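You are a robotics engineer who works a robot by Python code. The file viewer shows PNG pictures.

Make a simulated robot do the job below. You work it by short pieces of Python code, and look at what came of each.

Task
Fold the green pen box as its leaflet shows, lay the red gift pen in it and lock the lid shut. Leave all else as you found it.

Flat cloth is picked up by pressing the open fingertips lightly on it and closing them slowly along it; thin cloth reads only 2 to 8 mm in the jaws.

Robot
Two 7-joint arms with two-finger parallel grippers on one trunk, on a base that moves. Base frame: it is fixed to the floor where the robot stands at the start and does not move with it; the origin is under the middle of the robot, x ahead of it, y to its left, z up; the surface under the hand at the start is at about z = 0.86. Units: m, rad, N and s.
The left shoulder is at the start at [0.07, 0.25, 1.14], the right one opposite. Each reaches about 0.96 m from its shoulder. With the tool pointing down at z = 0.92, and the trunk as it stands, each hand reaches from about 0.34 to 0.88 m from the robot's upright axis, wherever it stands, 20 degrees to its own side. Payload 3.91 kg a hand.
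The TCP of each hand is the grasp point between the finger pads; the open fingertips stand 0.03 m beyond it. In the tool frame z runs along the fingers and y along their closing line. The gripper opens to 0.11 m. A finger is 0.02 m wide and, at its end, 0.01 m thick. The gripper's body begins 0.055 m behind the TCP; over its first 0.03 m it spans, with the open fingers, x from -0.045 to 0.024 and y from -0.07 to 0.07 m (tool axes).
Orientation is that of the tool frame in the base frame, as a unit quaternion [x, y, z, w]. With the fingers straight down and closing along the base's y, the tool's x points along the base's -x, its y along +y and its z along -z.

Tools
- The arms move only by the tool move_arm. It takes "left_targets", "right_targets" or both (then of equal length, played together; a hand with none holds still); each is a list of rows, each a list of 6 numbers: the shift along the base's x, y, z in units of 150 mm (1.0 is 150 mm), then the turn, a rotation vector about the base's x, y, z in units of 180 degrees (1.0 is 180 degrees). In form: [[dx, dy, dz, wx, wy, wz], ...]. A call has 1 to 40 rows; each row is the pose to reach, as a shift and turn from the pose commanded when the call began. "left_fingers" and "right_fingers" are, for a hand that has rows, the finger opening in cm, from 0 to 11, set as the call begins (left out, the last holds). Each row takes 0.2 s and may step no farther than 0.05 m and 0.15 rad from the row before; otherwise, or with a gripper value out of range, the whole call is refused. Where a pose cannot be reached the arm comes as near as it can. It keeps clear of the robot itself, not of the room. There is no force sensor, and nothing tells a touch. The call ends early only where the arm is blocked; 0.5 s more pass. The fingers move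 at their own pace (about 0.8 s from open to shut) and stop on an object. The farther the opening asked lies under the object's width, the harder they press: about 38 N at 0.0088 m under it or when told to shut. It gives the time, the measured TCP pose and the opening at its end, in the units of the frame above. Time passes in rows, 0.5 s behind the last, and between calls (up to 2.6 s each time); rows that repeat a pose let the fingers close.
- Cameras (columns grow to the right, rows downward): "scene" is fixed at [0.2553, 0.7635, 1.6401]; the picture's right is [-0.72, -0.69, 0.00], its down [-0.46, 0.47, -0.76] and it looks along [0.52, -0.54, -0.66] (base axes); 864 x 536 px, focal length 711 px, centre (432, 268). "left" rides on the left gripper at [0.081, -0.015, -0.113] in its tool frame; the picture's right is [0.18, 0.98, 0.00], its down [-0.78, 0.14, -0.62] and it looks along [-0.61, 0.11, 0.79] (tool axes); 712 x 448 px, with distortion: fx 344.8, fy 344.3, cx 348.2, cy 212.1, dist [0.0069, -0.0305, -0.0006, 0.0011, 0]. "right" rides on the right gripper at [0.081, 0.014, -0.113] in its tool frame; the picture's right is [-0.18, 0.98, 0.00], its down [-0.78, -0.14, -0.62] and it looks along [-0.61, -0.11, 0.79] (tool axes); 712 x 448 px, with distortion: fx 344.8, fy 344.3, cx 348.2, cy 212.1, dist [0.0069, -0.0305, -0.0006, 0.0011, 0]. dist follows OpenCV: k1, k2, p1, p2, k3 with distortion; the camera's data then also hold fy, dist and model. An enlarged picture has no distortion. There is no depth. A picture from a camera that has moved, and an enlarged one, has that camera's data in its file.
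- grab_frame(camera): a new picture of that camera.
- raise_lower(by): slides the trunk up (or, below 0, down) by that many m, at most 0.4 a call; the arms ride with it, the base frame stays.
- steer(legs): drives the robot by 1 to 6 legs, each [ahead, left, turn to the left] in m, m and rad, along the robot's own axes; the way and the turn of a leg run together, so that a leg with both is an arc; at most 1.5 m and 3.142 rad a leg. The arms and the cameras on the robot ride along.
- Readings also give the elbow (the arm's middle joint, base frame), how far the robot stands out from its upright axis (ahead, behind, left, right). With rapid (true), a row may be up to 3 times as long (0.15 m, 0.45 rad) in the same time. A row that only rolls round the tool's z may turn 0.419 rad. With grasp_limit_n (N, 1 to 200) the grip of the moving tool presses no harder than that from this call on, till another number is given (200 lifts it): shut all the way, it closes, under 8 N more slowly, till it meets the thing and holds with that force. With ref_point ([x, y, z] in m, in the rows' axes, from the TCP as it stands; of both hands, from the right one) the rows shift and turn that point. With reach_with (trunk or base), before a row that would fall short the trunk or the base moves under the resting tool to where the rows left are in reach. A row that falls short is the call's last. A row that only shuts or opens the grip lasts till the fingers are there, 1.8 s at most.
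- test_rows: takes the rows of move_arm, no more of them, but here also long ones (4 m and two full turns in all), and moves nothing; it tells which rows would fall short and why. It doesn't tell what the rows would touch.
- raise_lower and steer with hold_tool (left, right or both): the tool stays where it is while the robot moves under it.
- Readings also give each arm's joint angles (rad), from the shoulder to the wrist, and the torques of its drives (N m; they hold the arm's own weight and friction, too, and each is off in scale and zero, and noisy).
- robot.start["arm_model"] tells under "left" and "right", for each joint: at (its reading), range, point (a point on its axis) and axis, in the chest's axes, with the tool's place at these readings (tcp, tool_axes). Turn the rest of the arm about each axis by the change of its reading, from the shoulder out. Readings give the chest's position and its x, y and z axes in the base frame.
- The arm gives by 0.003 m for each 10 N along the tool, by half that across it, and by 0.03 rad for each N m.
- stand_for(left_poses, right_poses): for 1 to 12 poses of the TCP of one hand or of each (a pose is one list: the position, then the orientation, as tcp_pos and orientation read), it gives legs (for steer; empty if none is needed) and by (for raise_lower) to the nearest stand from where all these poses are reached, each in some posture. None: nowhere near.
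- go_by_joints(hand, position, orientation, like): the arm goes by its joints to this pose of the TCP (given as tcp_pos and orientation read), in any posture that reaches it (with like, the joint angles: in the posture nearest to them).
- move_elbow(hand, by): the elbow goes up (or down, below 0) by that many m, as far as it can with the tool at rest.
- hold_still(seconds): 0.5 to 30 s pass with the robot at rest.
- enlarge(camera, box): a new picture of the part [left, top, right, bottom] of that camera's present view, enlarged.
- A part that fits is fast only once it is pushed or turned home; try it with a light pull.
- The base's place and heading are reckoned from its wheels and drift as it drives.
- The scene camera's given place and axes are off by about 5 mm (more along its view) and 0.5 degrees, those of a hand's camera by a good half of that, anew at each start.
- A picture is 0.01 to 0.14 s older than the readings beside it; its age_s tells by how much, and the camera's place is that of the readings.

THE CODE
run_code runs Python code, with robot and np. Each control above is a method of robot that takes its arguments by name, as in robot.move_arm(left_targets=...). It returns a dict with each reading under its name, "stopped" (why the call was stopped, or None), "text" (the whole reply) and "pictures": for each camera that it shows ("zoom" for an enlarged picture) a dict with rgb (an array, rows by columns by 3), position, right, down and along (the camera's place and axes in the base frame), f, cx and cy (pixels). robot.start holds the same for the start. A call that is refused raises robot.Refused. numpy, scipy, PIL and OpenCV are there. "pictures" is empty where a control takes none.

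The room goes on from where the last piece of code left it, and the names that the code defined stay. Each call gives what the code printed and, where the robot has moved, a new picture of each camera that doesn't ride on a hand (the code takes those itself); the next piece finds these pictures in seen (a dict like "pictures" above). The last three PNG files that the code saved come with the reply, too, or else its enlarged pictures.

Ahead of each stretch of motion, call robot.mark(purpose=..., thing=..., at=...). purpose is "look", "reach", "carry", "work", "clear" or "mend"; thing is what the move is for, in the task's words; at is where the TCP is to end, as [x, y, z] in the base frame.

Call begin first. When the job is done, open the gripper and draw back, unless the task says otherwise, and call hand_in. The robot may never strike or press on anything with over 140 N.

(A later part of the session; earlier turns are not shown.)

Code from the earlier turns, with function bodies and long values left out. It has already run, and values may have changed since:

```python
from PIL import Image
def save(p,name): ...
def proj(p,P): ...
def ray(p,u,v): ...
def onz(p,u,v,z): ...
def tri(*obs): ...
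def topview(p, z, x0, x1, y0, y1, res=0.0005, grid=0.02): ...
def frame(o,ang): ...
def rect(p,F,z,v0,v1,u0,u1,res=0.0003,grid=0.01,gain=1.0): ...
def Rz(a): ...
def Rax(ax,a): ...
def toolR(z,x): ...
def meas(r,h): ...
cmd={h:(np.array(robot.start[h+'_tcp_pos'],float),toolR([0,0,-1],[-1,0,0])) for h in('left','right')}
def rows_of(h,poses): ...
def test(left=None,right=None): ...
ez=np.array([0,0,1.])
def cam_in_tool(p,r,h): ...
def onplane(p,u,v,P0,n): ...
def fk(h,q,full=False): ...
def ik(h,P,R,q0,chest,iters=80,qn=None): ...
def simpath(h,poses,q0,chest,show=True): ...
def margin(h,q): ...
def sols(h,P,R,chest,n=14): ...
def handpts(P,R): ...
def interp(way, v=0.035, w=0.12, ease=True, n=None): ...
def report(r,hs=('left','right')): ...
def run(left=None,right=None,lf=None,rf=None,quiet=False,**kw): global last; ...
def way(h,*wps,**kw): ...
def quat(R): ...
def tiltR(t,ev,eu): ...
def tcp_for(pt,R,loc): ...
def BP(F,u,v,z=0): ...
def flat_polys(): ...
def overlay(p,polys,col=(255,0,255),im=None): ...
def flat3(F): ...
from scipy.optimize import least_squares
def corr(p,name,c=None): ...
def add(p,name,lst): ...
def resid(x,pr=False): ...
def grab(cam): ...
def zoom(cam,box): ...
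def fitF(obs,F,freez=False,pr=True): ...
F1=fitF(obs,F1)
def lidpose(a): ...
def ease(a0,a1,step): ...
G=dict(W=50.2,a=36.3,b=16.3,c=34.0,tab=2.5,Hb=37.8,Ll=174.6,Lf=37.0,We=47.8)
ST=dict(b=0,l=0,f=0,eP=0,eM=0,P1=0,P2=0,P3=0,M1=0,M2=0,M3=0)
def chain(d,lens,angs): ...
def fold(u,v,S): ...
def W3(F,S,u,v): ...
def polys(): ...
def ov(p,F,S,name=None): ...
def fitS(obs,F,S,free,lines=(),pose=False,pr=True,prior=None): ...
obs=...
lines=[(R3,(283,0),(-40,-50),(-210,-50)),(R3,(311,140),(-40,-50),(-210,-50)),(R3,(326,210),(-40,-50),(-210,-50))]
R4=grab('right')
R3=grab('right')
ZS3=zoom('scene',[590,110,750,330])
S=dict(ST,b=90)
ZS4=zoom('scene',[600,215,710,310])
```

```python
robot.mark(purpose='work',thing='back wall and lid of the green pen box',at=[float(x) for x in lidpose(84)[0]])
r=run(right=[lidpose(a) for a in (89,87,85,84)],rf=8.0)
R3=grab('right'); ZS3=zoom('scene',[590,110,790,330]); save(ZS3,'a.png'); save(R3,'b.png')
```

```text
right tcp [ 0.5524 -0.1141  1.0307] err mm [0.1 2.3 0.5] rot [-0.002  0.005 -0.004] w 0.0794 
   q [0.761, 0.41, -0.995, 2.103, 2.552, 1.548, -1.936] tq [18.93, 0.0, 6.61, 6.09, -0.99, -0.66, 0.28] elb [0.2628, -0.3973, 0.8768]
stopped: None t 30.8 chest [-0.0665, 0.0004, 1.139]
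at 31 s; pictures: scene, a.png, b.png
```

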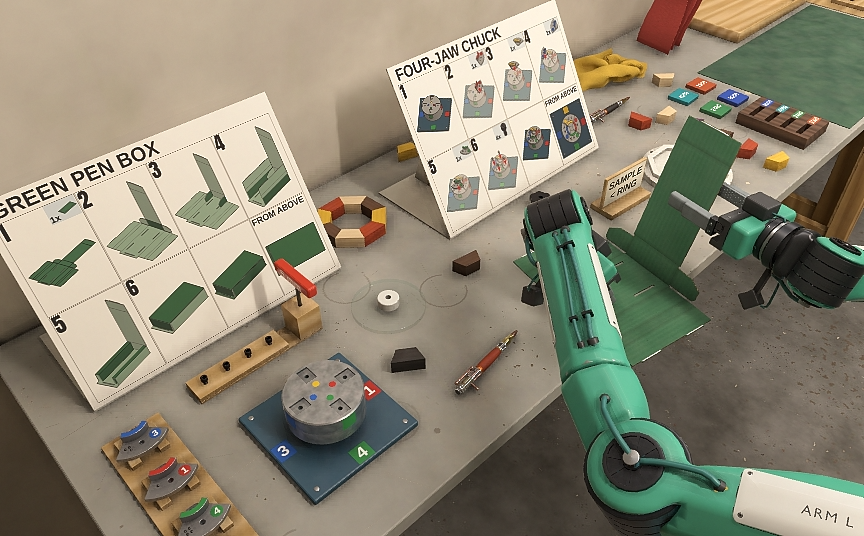

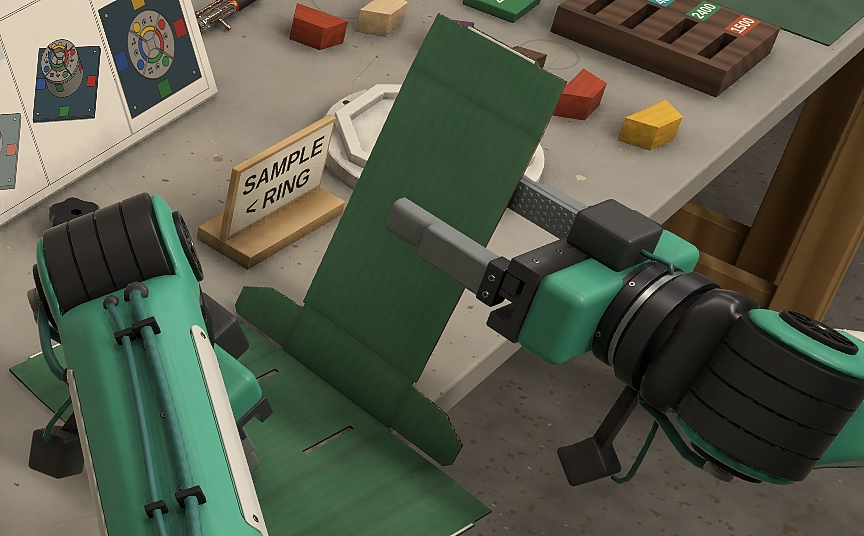

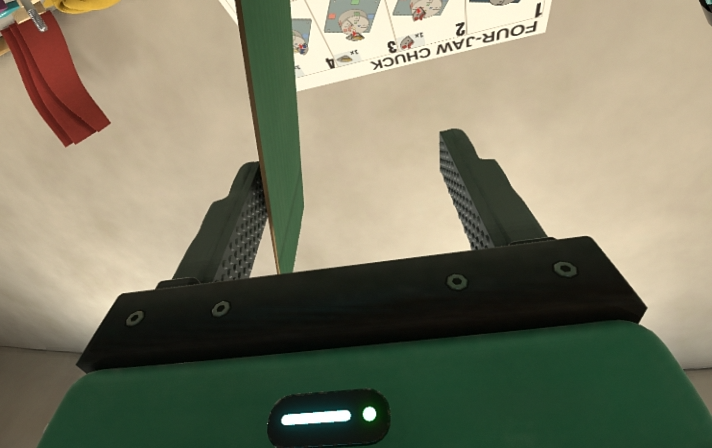

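```python
S=dict(ST,b=70)
ZS4=zoom('scene',[600,215,710,310]); save(ZS4,'c.png')
obs=[(ZS3,(439,14),(-249.4,48)),(ZS3,(566,82),(-249.4,-48)),(ZS3,(303,303),(-37.8,50)),(ZS3,(416,382),(-37.8,-50)),(ZS3,(270,288),(-32.5,78)),(ZS3,(446,409),(-32.5,-78))]
lines=[(R3,(242,0),(-40,-50),(-210,-50)),(R3,(260,140),(-40,-50),(-210,-50)),(R3,(272,225),(-40,-50),(-210,-50))]
_,S=fitS(obs,F1,S,['b','l','f'],lines)
ov(ZS3,F1,S,'a.png');ov(ZS4,F1,S,'b.png');0
```

```text
pose [ 0.6149 -0.1111 12.4615] {'b': (np.float64(71.0), np.float64(1.4)), 'l': (np.float64(1.4), np.float64(1.8)), 'f': (np.float64(-0.6), np.float64(3.4))} 
res [-0.1 -0.8  0.1 -0.7 -0.3 -0.9 -0.4 -0.3 -0.2 -0.7 -0.4  1.3 -0.6  0.1  0.2]
at 31 s; pictures: c.png, a.png, b.png
```

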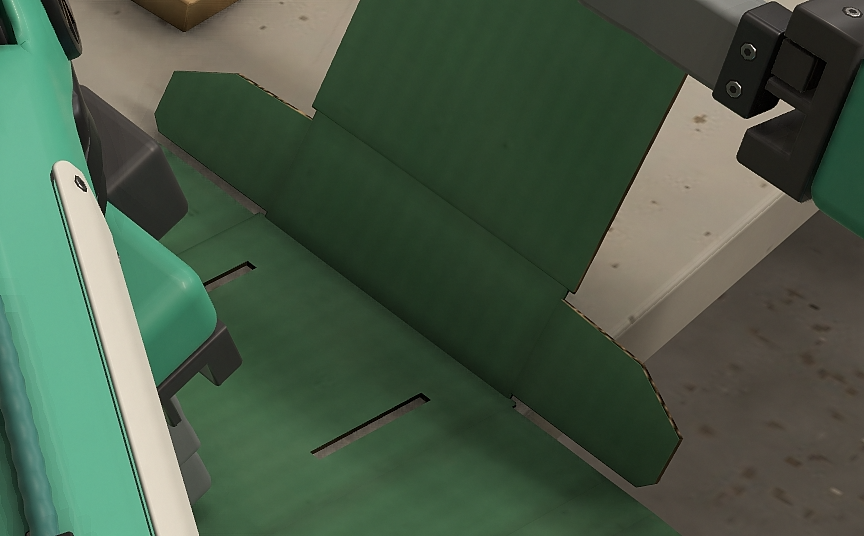

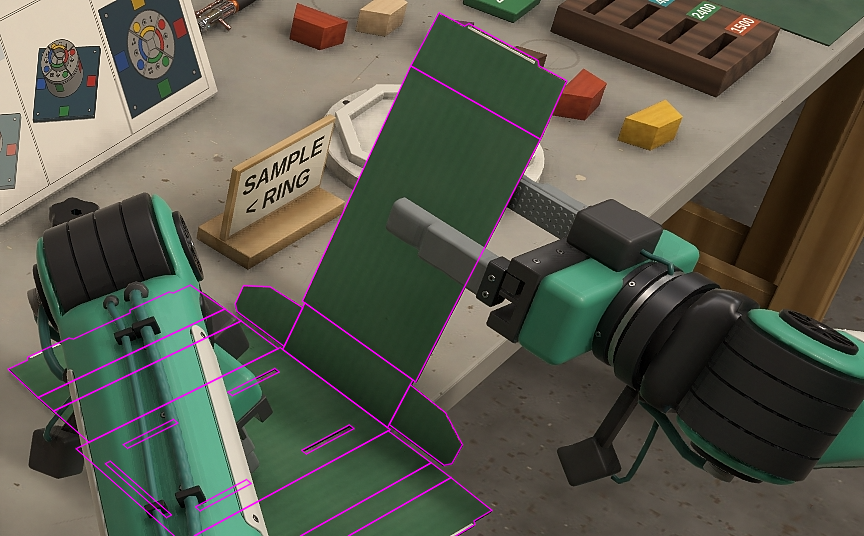

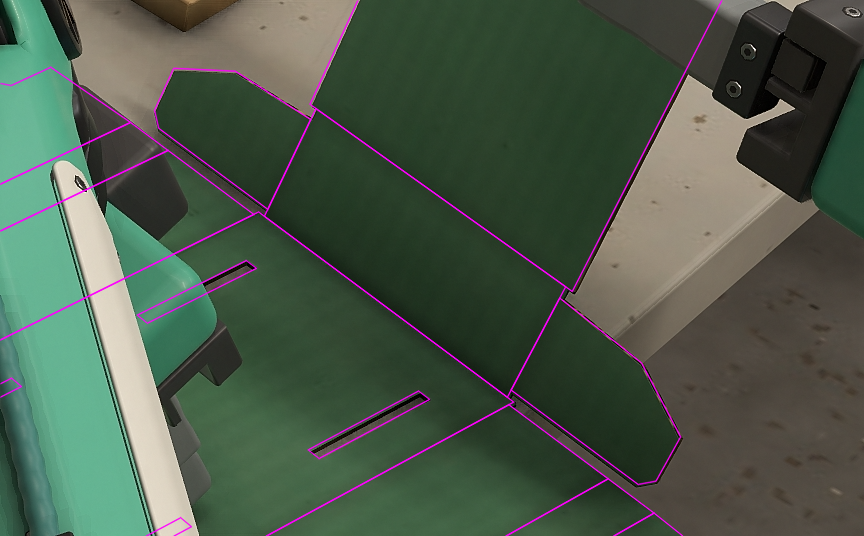

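```python
robot.mark(purpose='look',thing='back wall and lid of the green pen box',at=[float(x) for x in lidpose(62)[0]])
r=run(right=[lidpose(a) for a in ease(84,62,5)])
R3=grab('right'); ZS3=zoom('scene',[590,110,830,330]); save(ZS3,'a.png'); save(R3,'b.png')
```

```text
right tcp [ 0.5382 -0.1763  1.0123] err mm [-0.7  0.5  1.4] rot [0.001 0.001 0.   ] w 0.0794 
   q [0.581, 0.52, -0.836, 2.192, 2.545, 1.407, -1.578] tq [15.38, 2.33, 5.8, 6.46, -0.99, -0.52, 0.12] elb [0.2071, -0.4374, 0.8489]
stopped: None t 32.4 chest [-0.0667, 0.0001, 1.139]
at 32 s; pictures: scene, a.png, b.png
```

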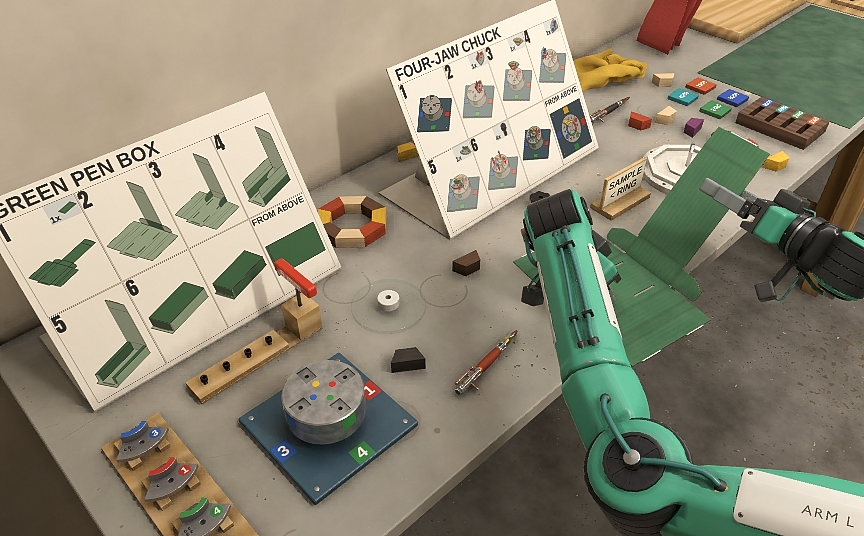

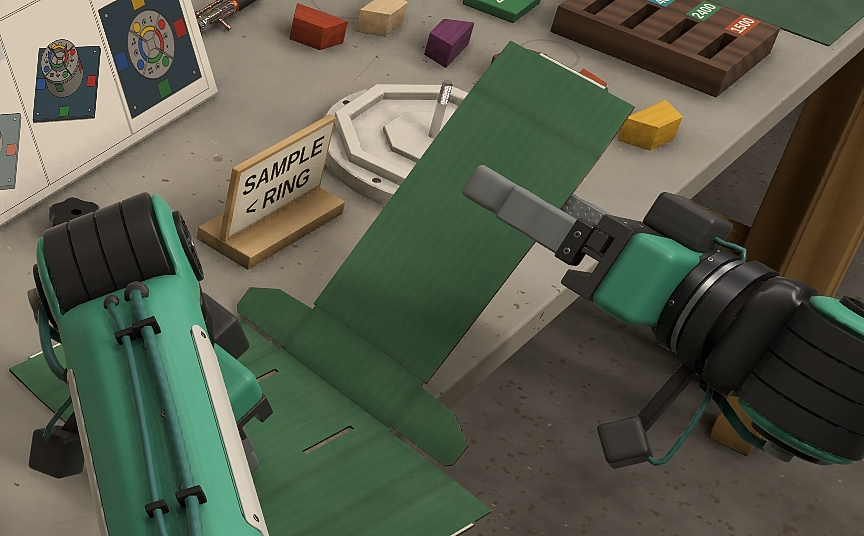

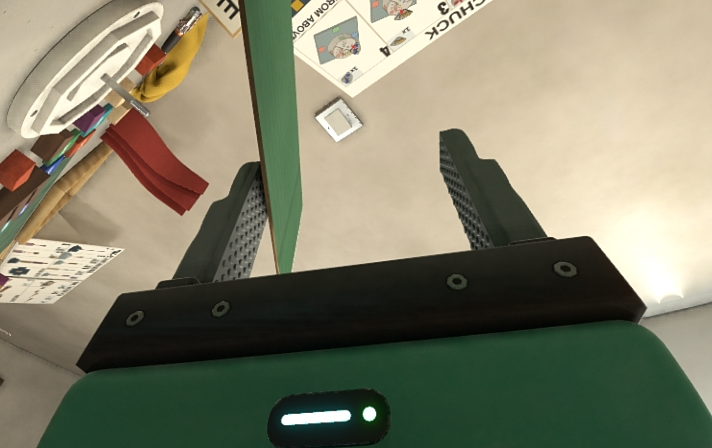

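```python
S=dict(ST,b=50)
ZS4=zoom('scene',[600,215,710,310]); save(ZS4,'c.png')
obs=[(ZS3,(511,41),(-249.4,48)),(ZS3,(634,107),(-249.4,-48)),(ZS3,(314,304),(-37.8,50)),(ZS3,(426,383),(-37.8,-50)),(ZS3,(279,289),(-32.5,78)),(ZS3,(453,410),(-32.5,-78))]
lines=[(R3,(245,0),(-40,-50),(-210,-50)),(R3,(261,140),(-40,-50),(-210,-50)),(R3,(272,225),(-40,-50),(-210,-50))]
_,S=fitS(obs,F1,S,['b','l','f'],lines)
ov(ZS3,F1,S,'a.png');ov(R3,F1,S,'b.png');0
```

```text
pose [ 0.6149 -0.1111 12.4615] {'b': (np.float64(50.0), np.float64(1.5)), 'l': (np.float64(-0.5), np.float64(2.0)), 'f': (np.float64(-1.7), np.float64(4.0))} 
res [-0.   0.   0.3 -0.2 -0.5 -0.6 -0.3 -0.3 -0.  -0.5  0.4  1.2 -0.3  0.2 -0. ]
at 32 s; pictures: c.png, a.png, b.png
```

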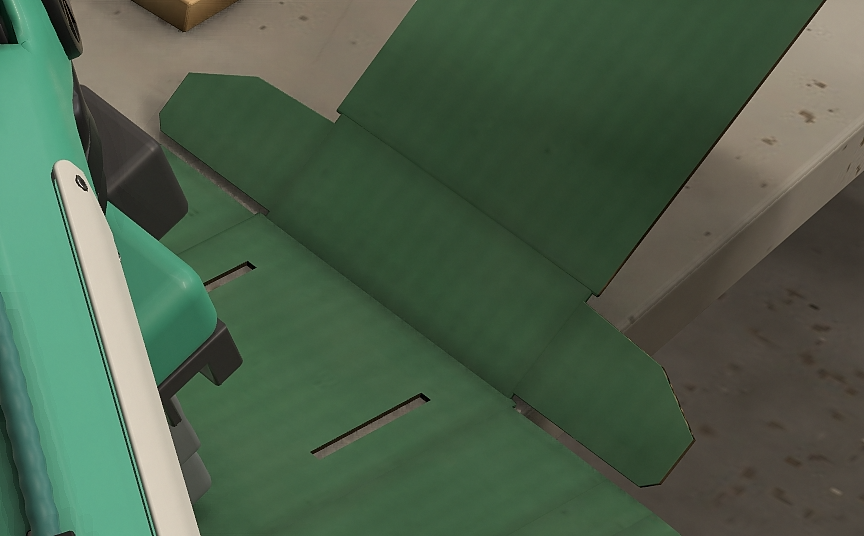

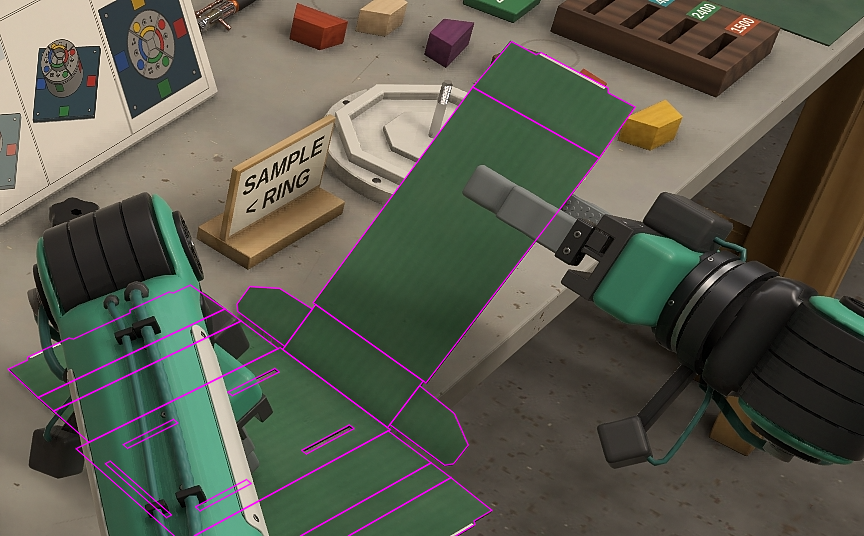

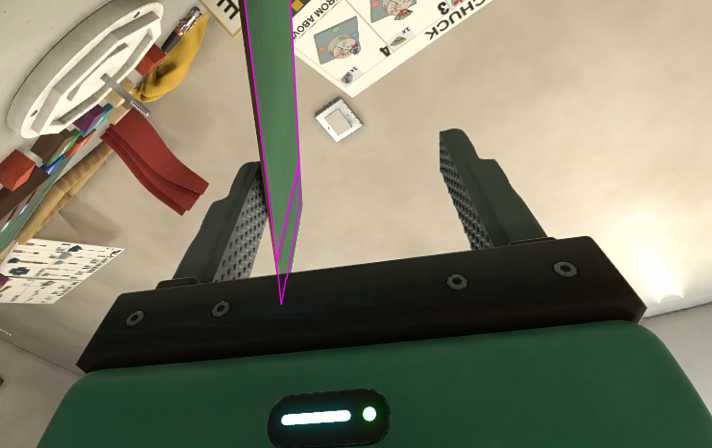

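```python
save(zoom('right',[210,120,330,220]),'a.png')
save(zoom('scene',[700,130,800,220]),'b.png')
```

```text
at 32 s; pictures: a.png, b.png
```

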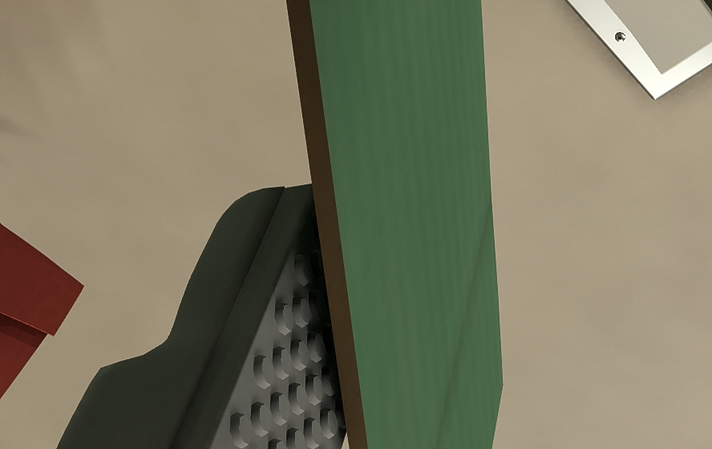

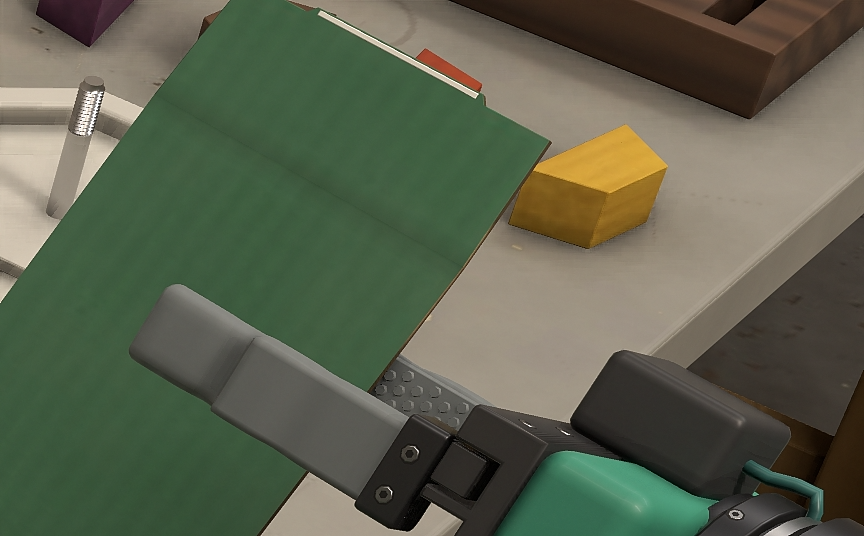

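```python
robot.mark(purpose='work',thing='back wall and lid of the green pen box',at=[float(x) for x in lidpose(90)[0]])
r=run(right=[lidpose(a) for a in ease(62,90,6)],rf=0.8,quiet=True)
r=run(right=[lidpose(90)],rf=0)
def Lc(F,u,z,t,v=0):
    R=tiltR(t,F[1],F[2]); return (tcp_for(BP(F,u,v,z),R,[0.01,0,0.0295]),R)
robot.mark(purpose='reach',thing='ears of the green pen box',at=[float(x) for x in Lc(F1,-26,20,55)[0]])
p,R=cmd['left']
r=run(left=[(p+0.004*ez,R),(p+0.012*ez,R)],quiet=True)
r=run(left=way('left',Lc(F1,95,36,42),Lc(F1,35,44,55)),lf=11)
L3=grab('left'); S=dict(ST,b=90); ov(L3,F1,S,'a.png'); ZS3=zoom('scene',[560,150,760,360]); ov(ZS3,F1,S,'b.png');0
```

```text
right tcp [ 0.5558 -0.0979  1.0312] err mm [-0.3  1.1 -0. ] rot [-0.004  0.     0.001] w 0.001 
   q [0.794, 0.386, -1.037, 2.072, 2.546, 1.564, -2.018] tq [19.43, -2.08, 4.47, 5.77, -0.69, -0.7, 0.43] elb [0.2746, -0.3859, 0.8816]
stopped: None t 34.7 chest [-0.066, -0.0007, 1.1403]
left tcp [ 0.6273 -0.0584  0.931 ] err mm [0.9 0.5 0.4] rot [-0.002  0.004  0.   ] w 0.1102 
   q [1.138, 0.197, -0.981, 1.07, 1.813, -1.312, -1.141] tq [29.08, -0.13, 6.2, 6.33, 0.3, 0.52, 0.21] elb [0.3651, 0.3143, 0.9853]
stopped: None t 37.6 chest [-0.0644, 0.0, 1.1412]
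at 38 s; pictures: scene, a.png, b.png
```

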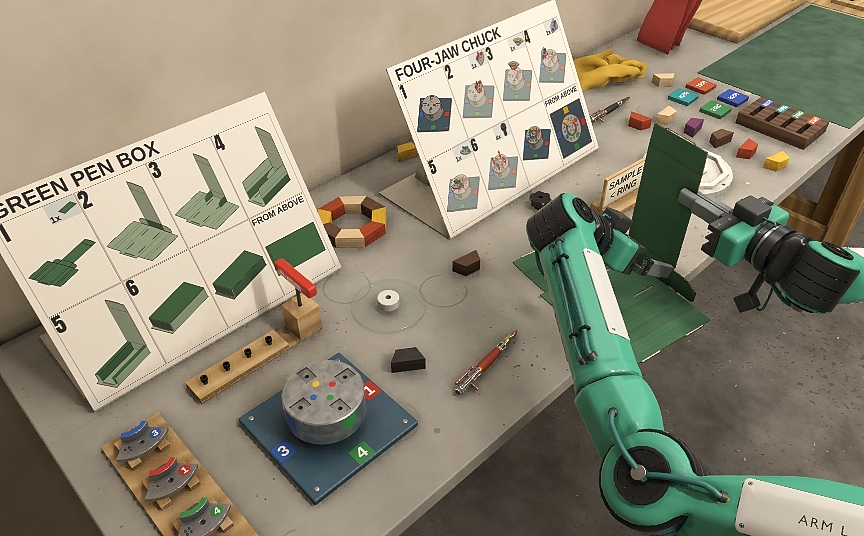

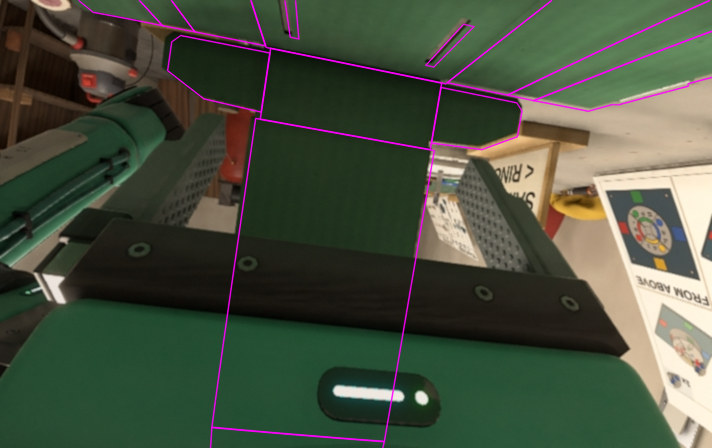

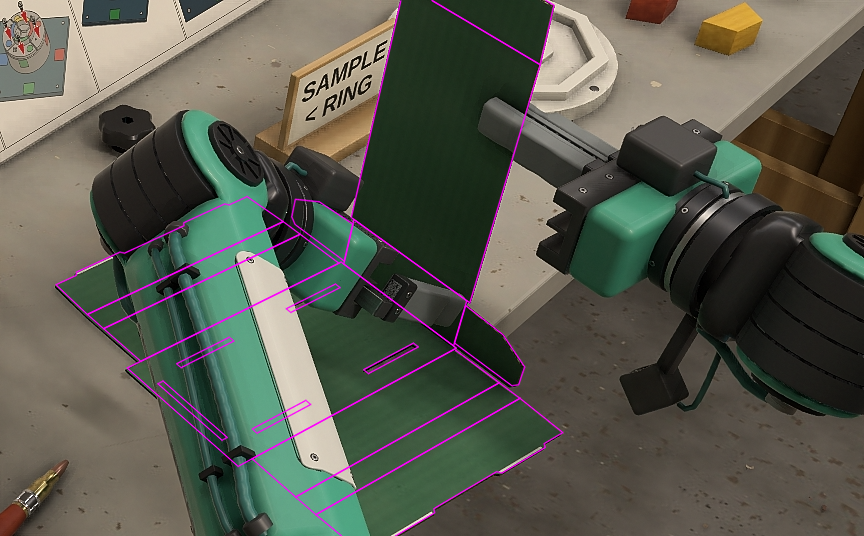

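```python
VO=-1.7
r=run(left=way('left',Lc(F1,-10,44,55,VO),Lc(F1,-24,41,55,VO),Lc(F1,-28,32,55,VO),Lc(F1,-27,20,55,VO),v=0.014))
L3=grab('left'); ov(L3,F1,S,'a.png'); ZS3=zoom('scene',[590,190,720,320]); save(ZS3,'b.png')
```

```text
left tcp [ 0.6123 -0.118   0.9078] err mm [0.9 1.1 1.2] rot [-0.002  0.004  0.   ] w 0.1102 
   q [1.121, 0.106, -1.028, 1.044, 1.777, -1.232, -1.115] tq [29.76, -0.95, 6.38, 6.39, 0.34, 0.39, 0.19] elb [0.3641, 0.2783, 0.974]
stopped: None t 39.7 chest [-0.0654, -0.0004, 1.1386]
at 40 s; pictures: scene, a.png, b.png
```

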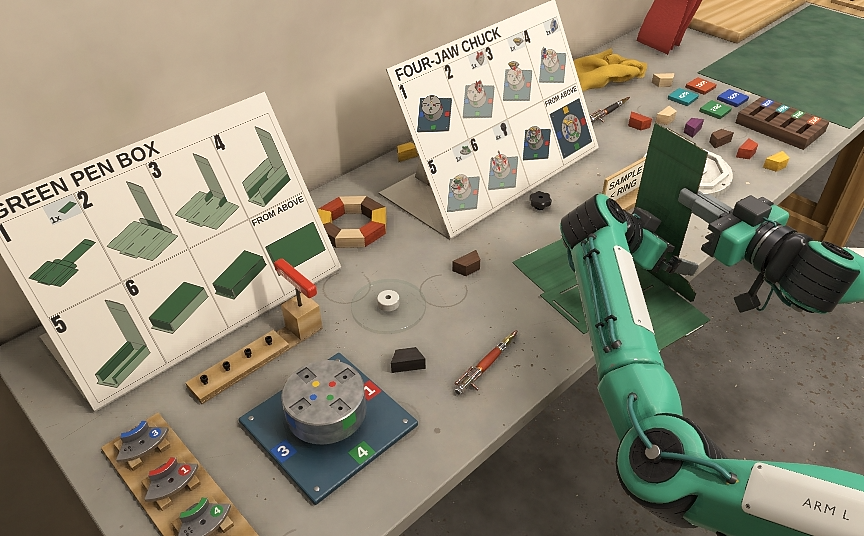

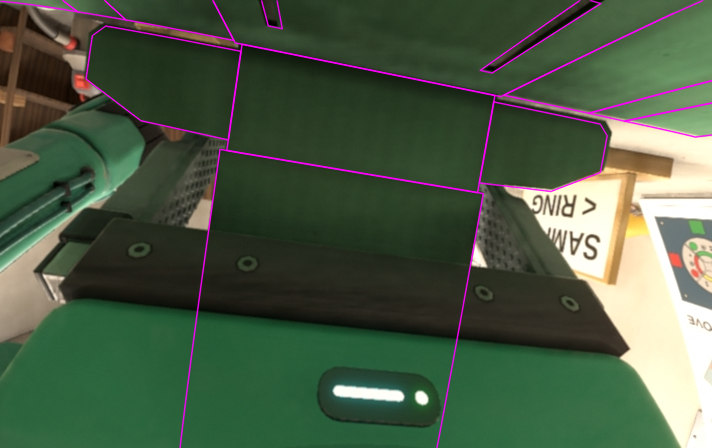

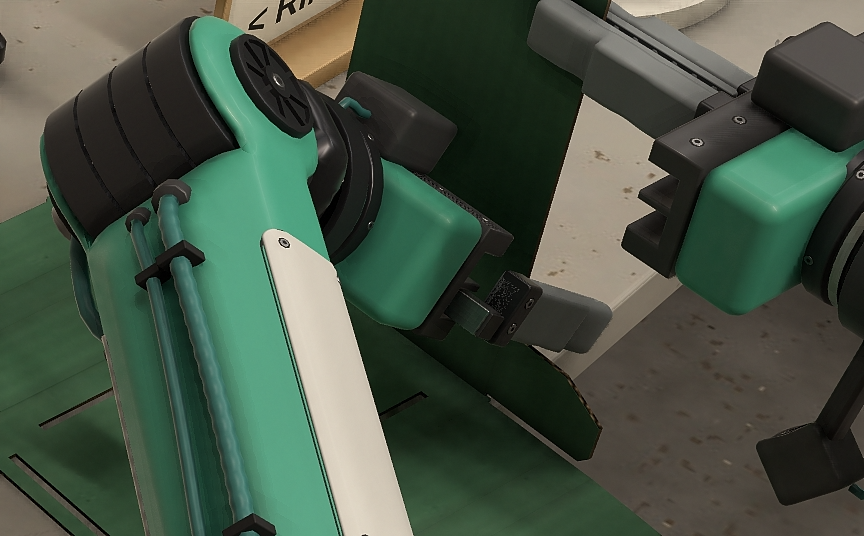

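```python
VO=-1.0
robot.mark(purpose='work',thing='ears of the green pen box',at=[float(x) for x in Lc(F1,30,8,35,VO)[0]])
r=run(left=way('left',Lc(F1,-13.7,19,52,VO),Lc(F1,-0.6,15,45,VO),Lc(F1,14,11,38,VO),Lc(F1,30,8,35,VO),v=0.006,w=0.05)); report(r,['right'])
S=dict(ST,b=90,eP=78,eM=78)
L3=grab('left'); ov(L3,F1,S,'a.png'); ZS3=zoom('scene',[590,190,720,320]); save(ZS3,'b.png')
```

```text
left tcp [ 0.6208 -0.0718  0.9006] err mm [-1.5  1.2  1.2] rot [-0.008 -0.001  0.003] w 0.1102 
   q [1.244, 0.161, -1.183, 1.086, 1.63, -1.335, -0.983] tq [29.26, -0.47, 7.6, 4.38, 0.16, 0.28, 0.15] elb [0.3796, 0.2963, 1.0191]
stopped: None t 42.3 chest [-0.0641, -0.0006, 1.1396]
right tcp [ 0.557  -0.0978  1.0322] err mm [0.9 1.2 1. ] rot [ 0.003 -0.002  0.008] w 0.001 
   q [0.794, 0.386, -1.035, 2.073, 2.548, 1.56, -2.016] tq [18.32, -0.63, 5.4, 5.93, -0.94, -0.39, 0.28] elb [0.2766, -0.3836, 0.8814]
stopped: None t 42.3 chest [-0.0641, -0.0006, 1.1396]
at 42 s; pictures: scene, a.png, b.png
```

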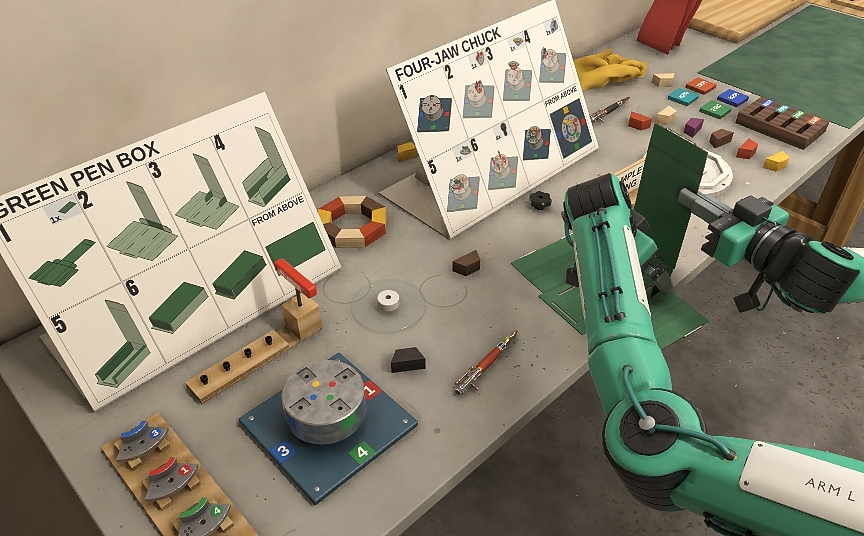

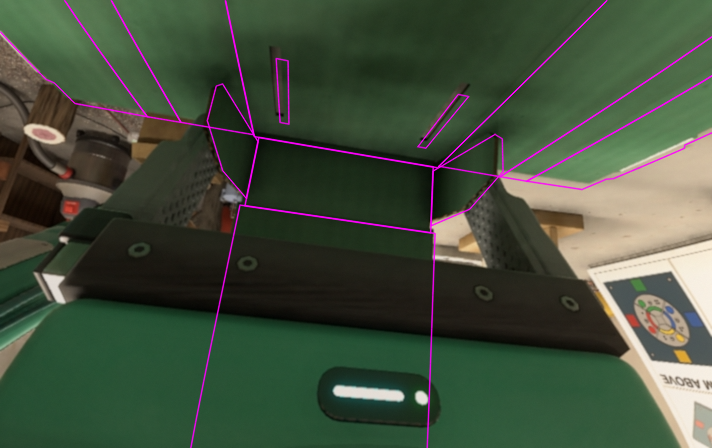

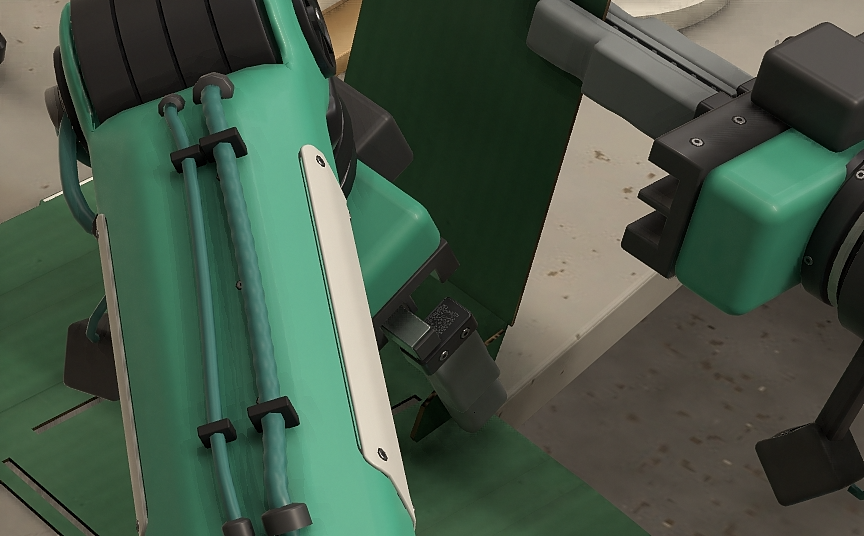

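```python
r=run(left=[cmd['left']]*3,lf=5.2,grasp_limit_n=8)
L4=grab('left'); save(L4,'a.png')
r=run(left=[cmd['left']]*2,lf=11)
L3=grab('left'); save(L3,'b.png')
```

```text
left tcp [ 0.6209 -0.0721  0.9005] err mm [-1.4  0.9  1.1] rot [-0.     0.002  0.002] w 0.0522 
   q [1.246, 0.157, -1.183, 1.08, 1.628, -1.342, -0.983] tq [29.08, -0.74, 6.89, 5.07, 0.19, 0.39, 0.17] elb [0.3795, 0.2949, 1.0199]
stopped: None t 46.7 chest [-0.0641, -0.0006, 1.1396]
left tcp [ 0.6211 -0.0718  0.9002] err mm [-1.2  1.2  0.8] rot [-0.003  0.005  0.002] w 0.1095 
   q [1.246, 0.155, -1.183, 1.077, 1.63, -1.344, -0.983] tq [29.75, -0.8, 7.11, 4.83, 0.1, 0.4, 0.19] elb [0.3795, 0.2949, 1.0199]
stopped: None t 47.9 chest [-0.0641, -0.0007, 1.1396]
at 48 s; pictures: scene, a.png, b.png
```

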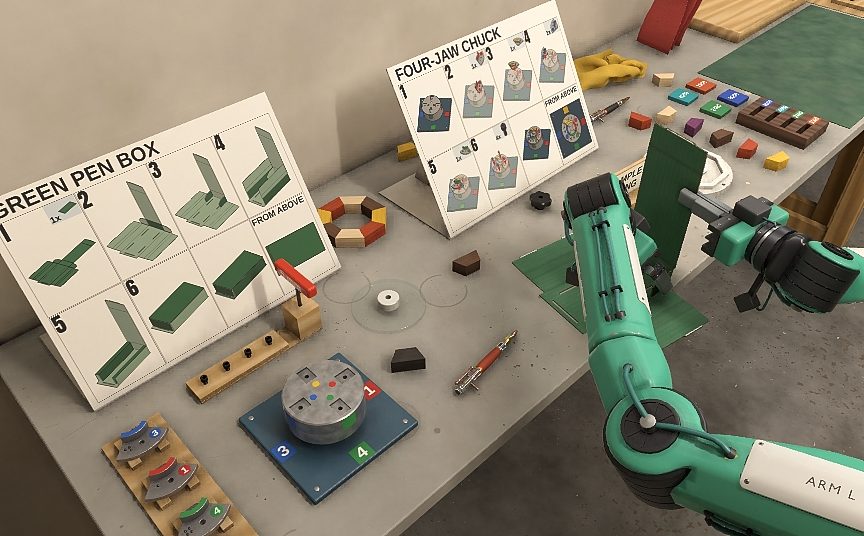

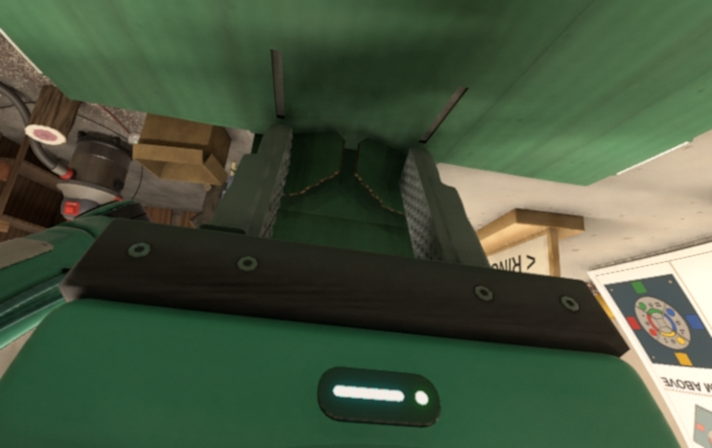

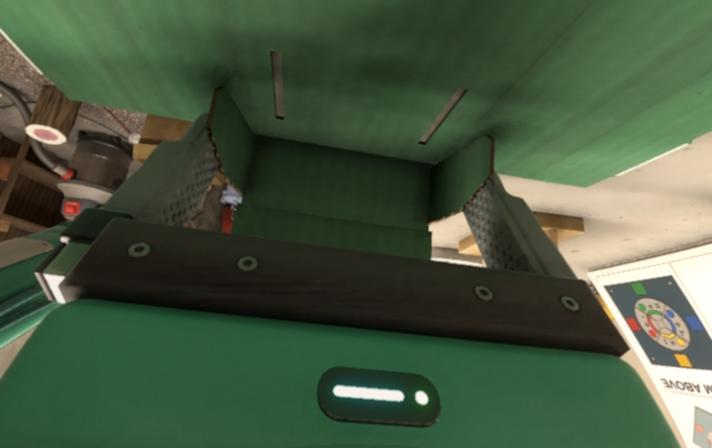

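```python
robot.mark(purpose='clear',thing='ears of the green pen box',at=[float(x) for x in Lc(F1,75,60,35)[0]])
r=run(left=way('left',Lc(F1,48,28,35,VO),Lc(F1,75,55,35,VO),v=0.018))
L3=grab('left'); save(L3,'a.png'); ZL=zoom('left',[150,0,570,260]); save(ZL,'b.png'); ZS3=zoom('scene',[590,190,720,320]); save(ZS3,'c.png')
```

```text
left tcp [ 0.633  -0.0284  0.9482] err mm [1.  0.7 1.8] rot [-0.003  0.003  0.004] w 0.1095 
   q [1.293, 0.229, -1.133, 1.119, 1.667, -1.428, -0.983] tq [29.81, -0.08, 7.39, 4.59, 0.18, 0.3, 0.13] elb [0.3795, 0.3248, 1.0389]
stopped: None t 49.3 chest [-0.0641, -0.0004, 1.1396]
at 49 s; pictures: scene, a.png, b.png, c.png
```

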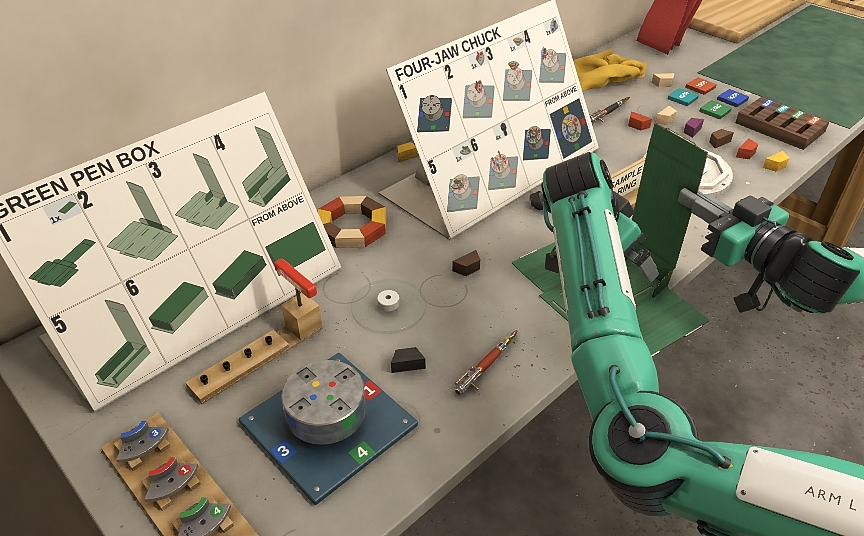

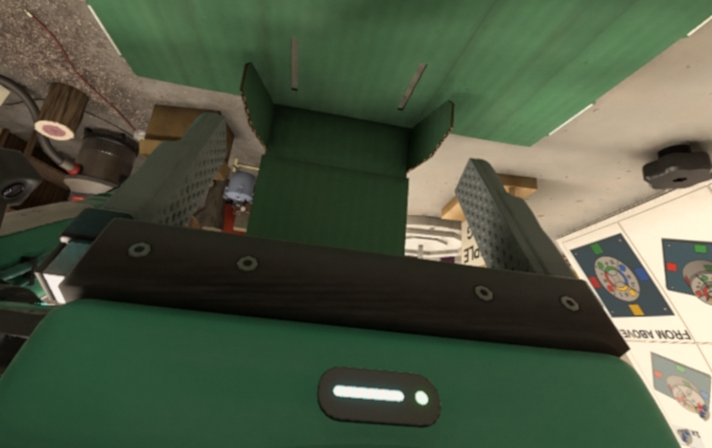

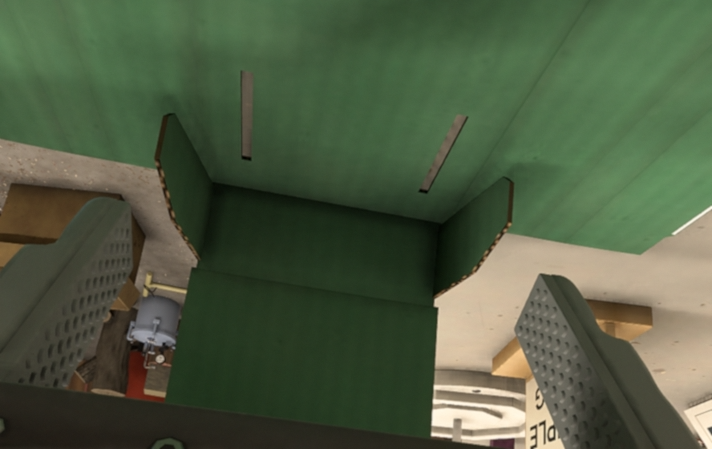

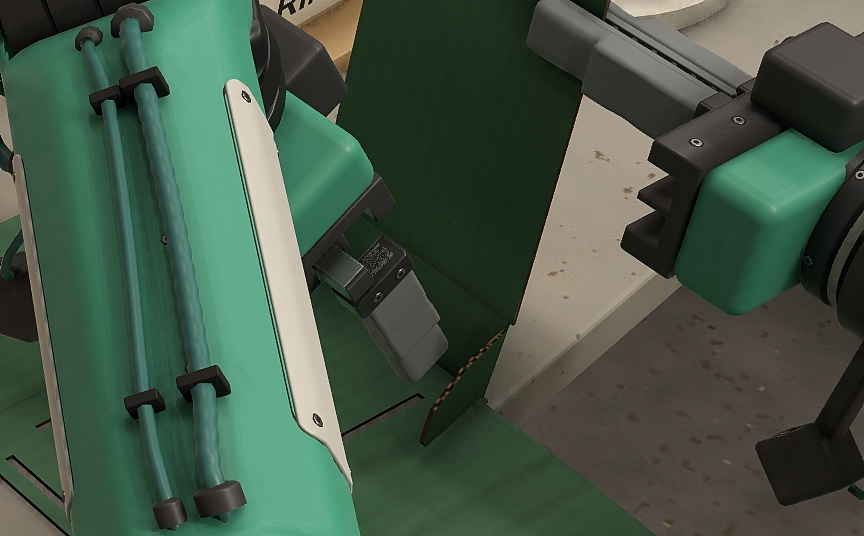

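```python
S=dict(ST,b=90,eP=78,eM=78)
obs=[(ZL,(241,158),(19,-36.2)),(ZL,(251,159),(19,-32)),(ZL,(241,70),(62.7,-36.2)),(ZL,(253,71),(62.7,-32)),(ZL,(419,191),(19,32)),(ZL,(427,193),(19,36.2)),(ZL,(457,115),(62.7,32)),(ZL,(467,117),(62.7,36.2)),(ZL,(640,253),(3.5,136.8)),
(ZL,(192,266),(-37.8,-50.2)),(ZL,(437,308),(-37.8,50.2)),(ZL,(167,114),(-6.5,-98)),(ZL,(159,155),(-21.5,-98)),(ZL,(510,182),(-6.5,98)),(ZL,(508,222),(-21.5,98)),(ZS3,(420,441),(-6.5,-98)),(ZS3,(430,408),(-21.5,-98)),(ZS3,(513,325),(-37.8,-50.2)),(ZS3,(425,398),(19,-36.2)),(ZS3,(6,460),(155.3,0))]
obs=obs[:-1]
F2,S=fitS(obs,F1,S,['b','eP','eM'],pose=True); S['l']=90-S['b']
ov(ZL,F2,S,'a.png');ov(ZS3,F2,S,'b.png');0
```

```text
pose [ 0.6147 -0.1076 12.075 ] {'b': (np.float64(85.5), np.float64(0.4)), 'eP': (np.float64(79.2), np.float64(0.7)), 'eM': (np.float64(78.3), np.float64(0.6))} 
res [ 0.4 -0.3  1.   0.3 -0.1 -0.5  0.7  0.4 -1.3 -0.2  0.1 -0.2 -0.9 -0.8  0.5 -0.5 -0.2  1.2 -0.6  0.3  0.6 -0.1  0.4  0.3 -0.1  0.7  0.3 -0.4 -0.
 -0.3  0.1  0.2  0.2  0.8  0.4  0.   0.4  0.3]
at 49 s; pictures: a.png, b.png
```

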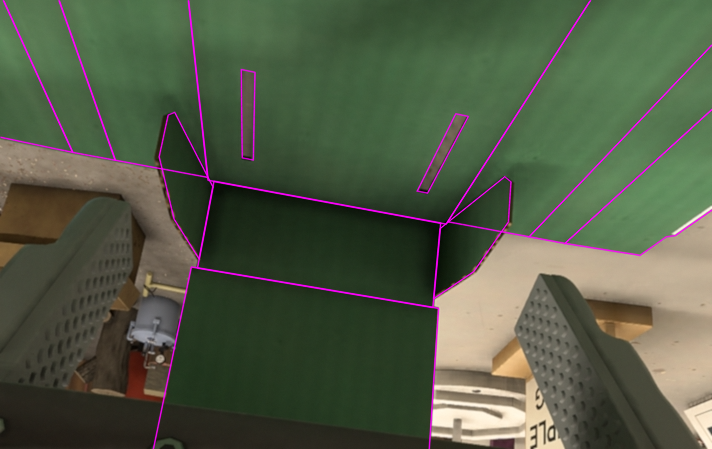

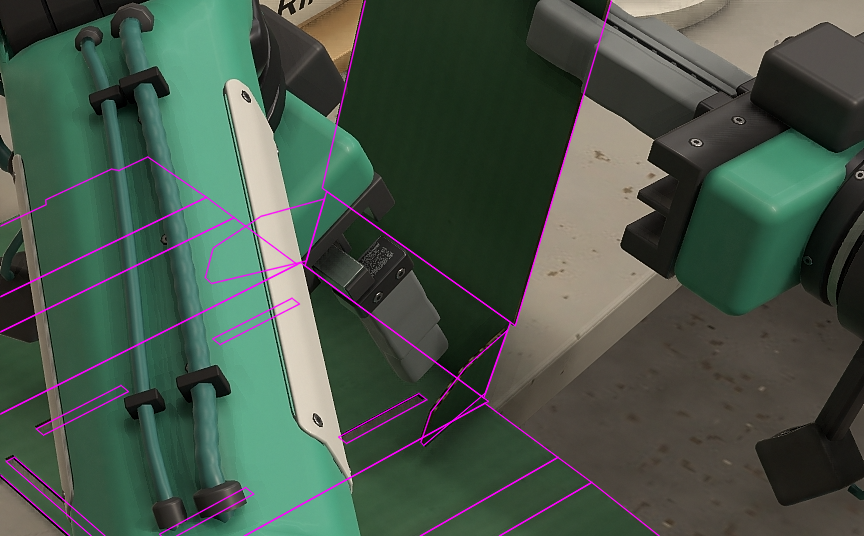

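```python
T=42; du=20*np.cos(np.radians(T))
def Le(ut,v,z,F=None): return Lc(F or F2,ut+du,z,T,v)
robot.mark(purpose='work',thing='ears of the green pen box',at=[float(x) for x in Le(3,-20,8)[0]])
pl=way('left',Le(40,-45,48),Le(29,-73,38),v=0.018)
r=run(left=pl,lf=0,grasp_limit_n=200,quiet=True)
pl=way('left',Le(27,-73,16),Le(27,-68,8),Le(27,-35,8),Le(15,-22,8),Le(3.5,-20,8),v=0.012)
r=run(left=pl); report(r,['right'])
L4=grab('left'); save(L4,'a.png')
pl=way('left',Le(15,-24,8),Le(27,-42,10),Le(32,-52,24),Le(42,-40,46),Le(42,10,48),v=0.014)
r=run(left=pl)
L3=grab('left'); S2=dict(S,eM=90); ov(L3,F2,S2,'b.png')
```

```text
left tcp [ 0.601  -0.0734  0.8978] err mm [-0.5  0.1 -0.3] rot [-0.002 -0.002  0.004] w 0.0 
   q [1.169, 0.209, -1.127, 1.189, 1.66, -1.283, -0.972] tq [28.4, -0.44, 6.9, 5.47, 0.15, 0.5, 0.22] elb [0.3666, 0.3154, 0.9938]
stopped: None t 53.3 chest [-0.0641, 0.0005, 1.1411]
right tcp [ 0.557  -0.0977  1.0323] err mm [0.9 1.3 1.1] rot [0.    0.    0.005] w 0.001 
   q [0.792, 0.387, -1.037, 2.072, 2.546, 1.562, -2.016] tq [18.36, -0.52, 6.26, 5.03, -0.63, -0.51, 0.26] elb [0.276, -0.3877, 0.8802]
stopped: None t 53.3 chest [-0.0641, 0.0005, 1.1411]
left tcp [ 0.6376 -0.0421  0.9387] err mm [-1.3 -0.   0.6] rot [-0.003  0.001 -0.   ] w 0.0 
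   q [1.248, 0.208, -1.086, 1.07, 1.719, -1.377, -1.049] tq [30.37, 0.22, 6.73, 5.01, 0.12, 0.48, 0.19] elb [0.3773, 0.3158, 1.0224]
stopped: None t 56.0 chest [-0.0656, -0.0003, 1.1393]
at 56 s; pictures: scene, a.png, b.png
```

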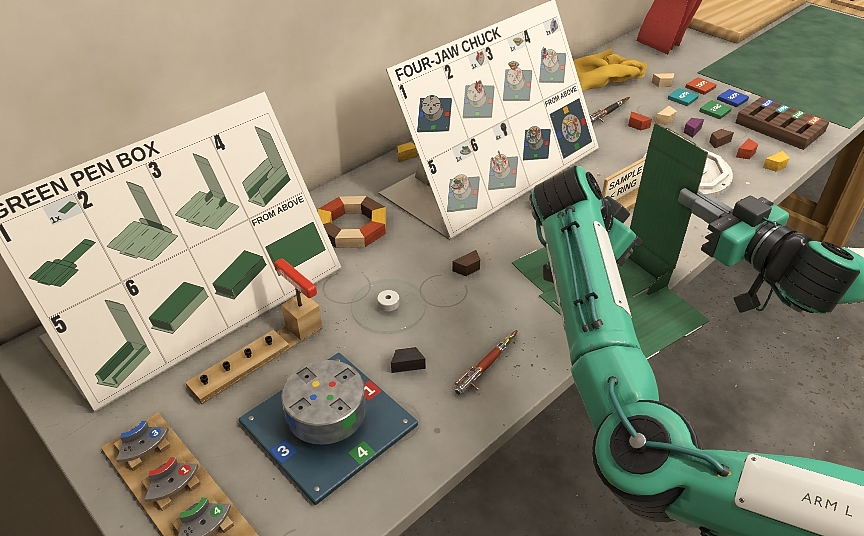

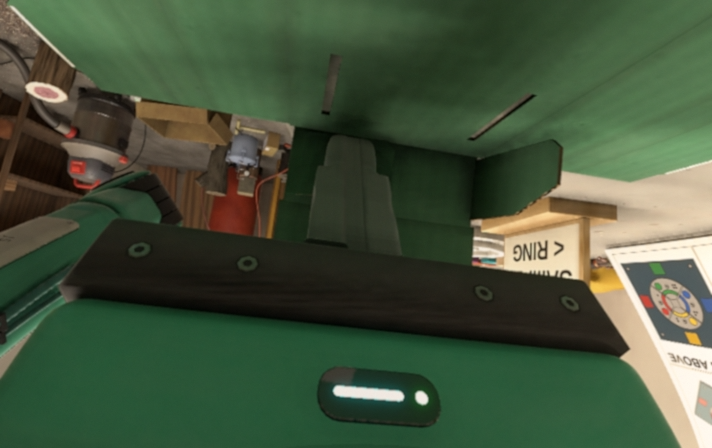

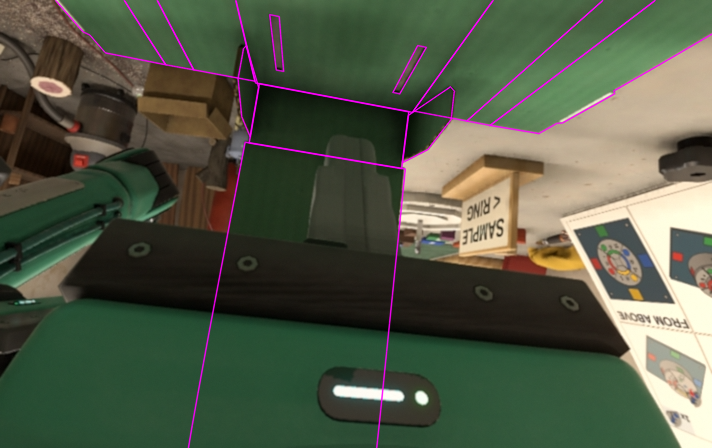

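```python
robot.mark(purpose='work',thing='ears of the green pen box',at=[float(x) for x in Le(3,20,8)[0]])
pl=way('left',Le(40,50,48),Le(29,73,38),Le(27,73,16),Le(27,68,8),Le(27,35,8),Le(15,22,8),Le(3,20,8),v=0.014)
r=run(left=pl)
L4=grab('left'); save(L4,'a.png')
robot.mark(purpose='clear',thing='ears of the green pen box',at=[float(x) for x in Le(60,40,60)[0]])
pl=way('left',Le(15,24,8),Le(27,42,10),Le(32,52,24),Le(42,50,46),Le(60,40,60),v=0.014)
r=run(left=pl)
ZL=zoom('left',[120,0,540,260]); S2=dict(S,eM=88,eP=88); ov(ZL,F2,S2,'b.png');0
```

```text
left tcp [ 0.64   -0.0811  0.8993] err mm [-0.5  1.2  1.2] rot [-0.    -0.001  0.003] w 0.0 
   q [1.215, 0.115, -1.112, 0.969, 1.681, -1.318, -1.089] tq [29.58, -0.79, 6.4, 5.85, 0.32, 0.39, 0.22] elb [0.3798, 0.2795, 1.0122]
stopped: None t 59.3 chest [-0.0652, 0.0004, 1.1396]
left tcp [ 0.6724 -0.0298  0.9503] err mm [0.4 1.  0.2] rot [-0.    -0.001  0.003] w 0.0 
   q [1.302, 0.157, -1.075, 0.894, 1.74, -1.422, -1.148] tq [31.24, -0.36, 5.89, 4.62, 0.25, 0.23, 0.18] elb [0.3889, 0.2931, 1.0424]
stopped: None t 61.5 chest [-0.0651, 0.0006, 1.1396]
at 62 s; pictures: scene, a.png, b.png
```

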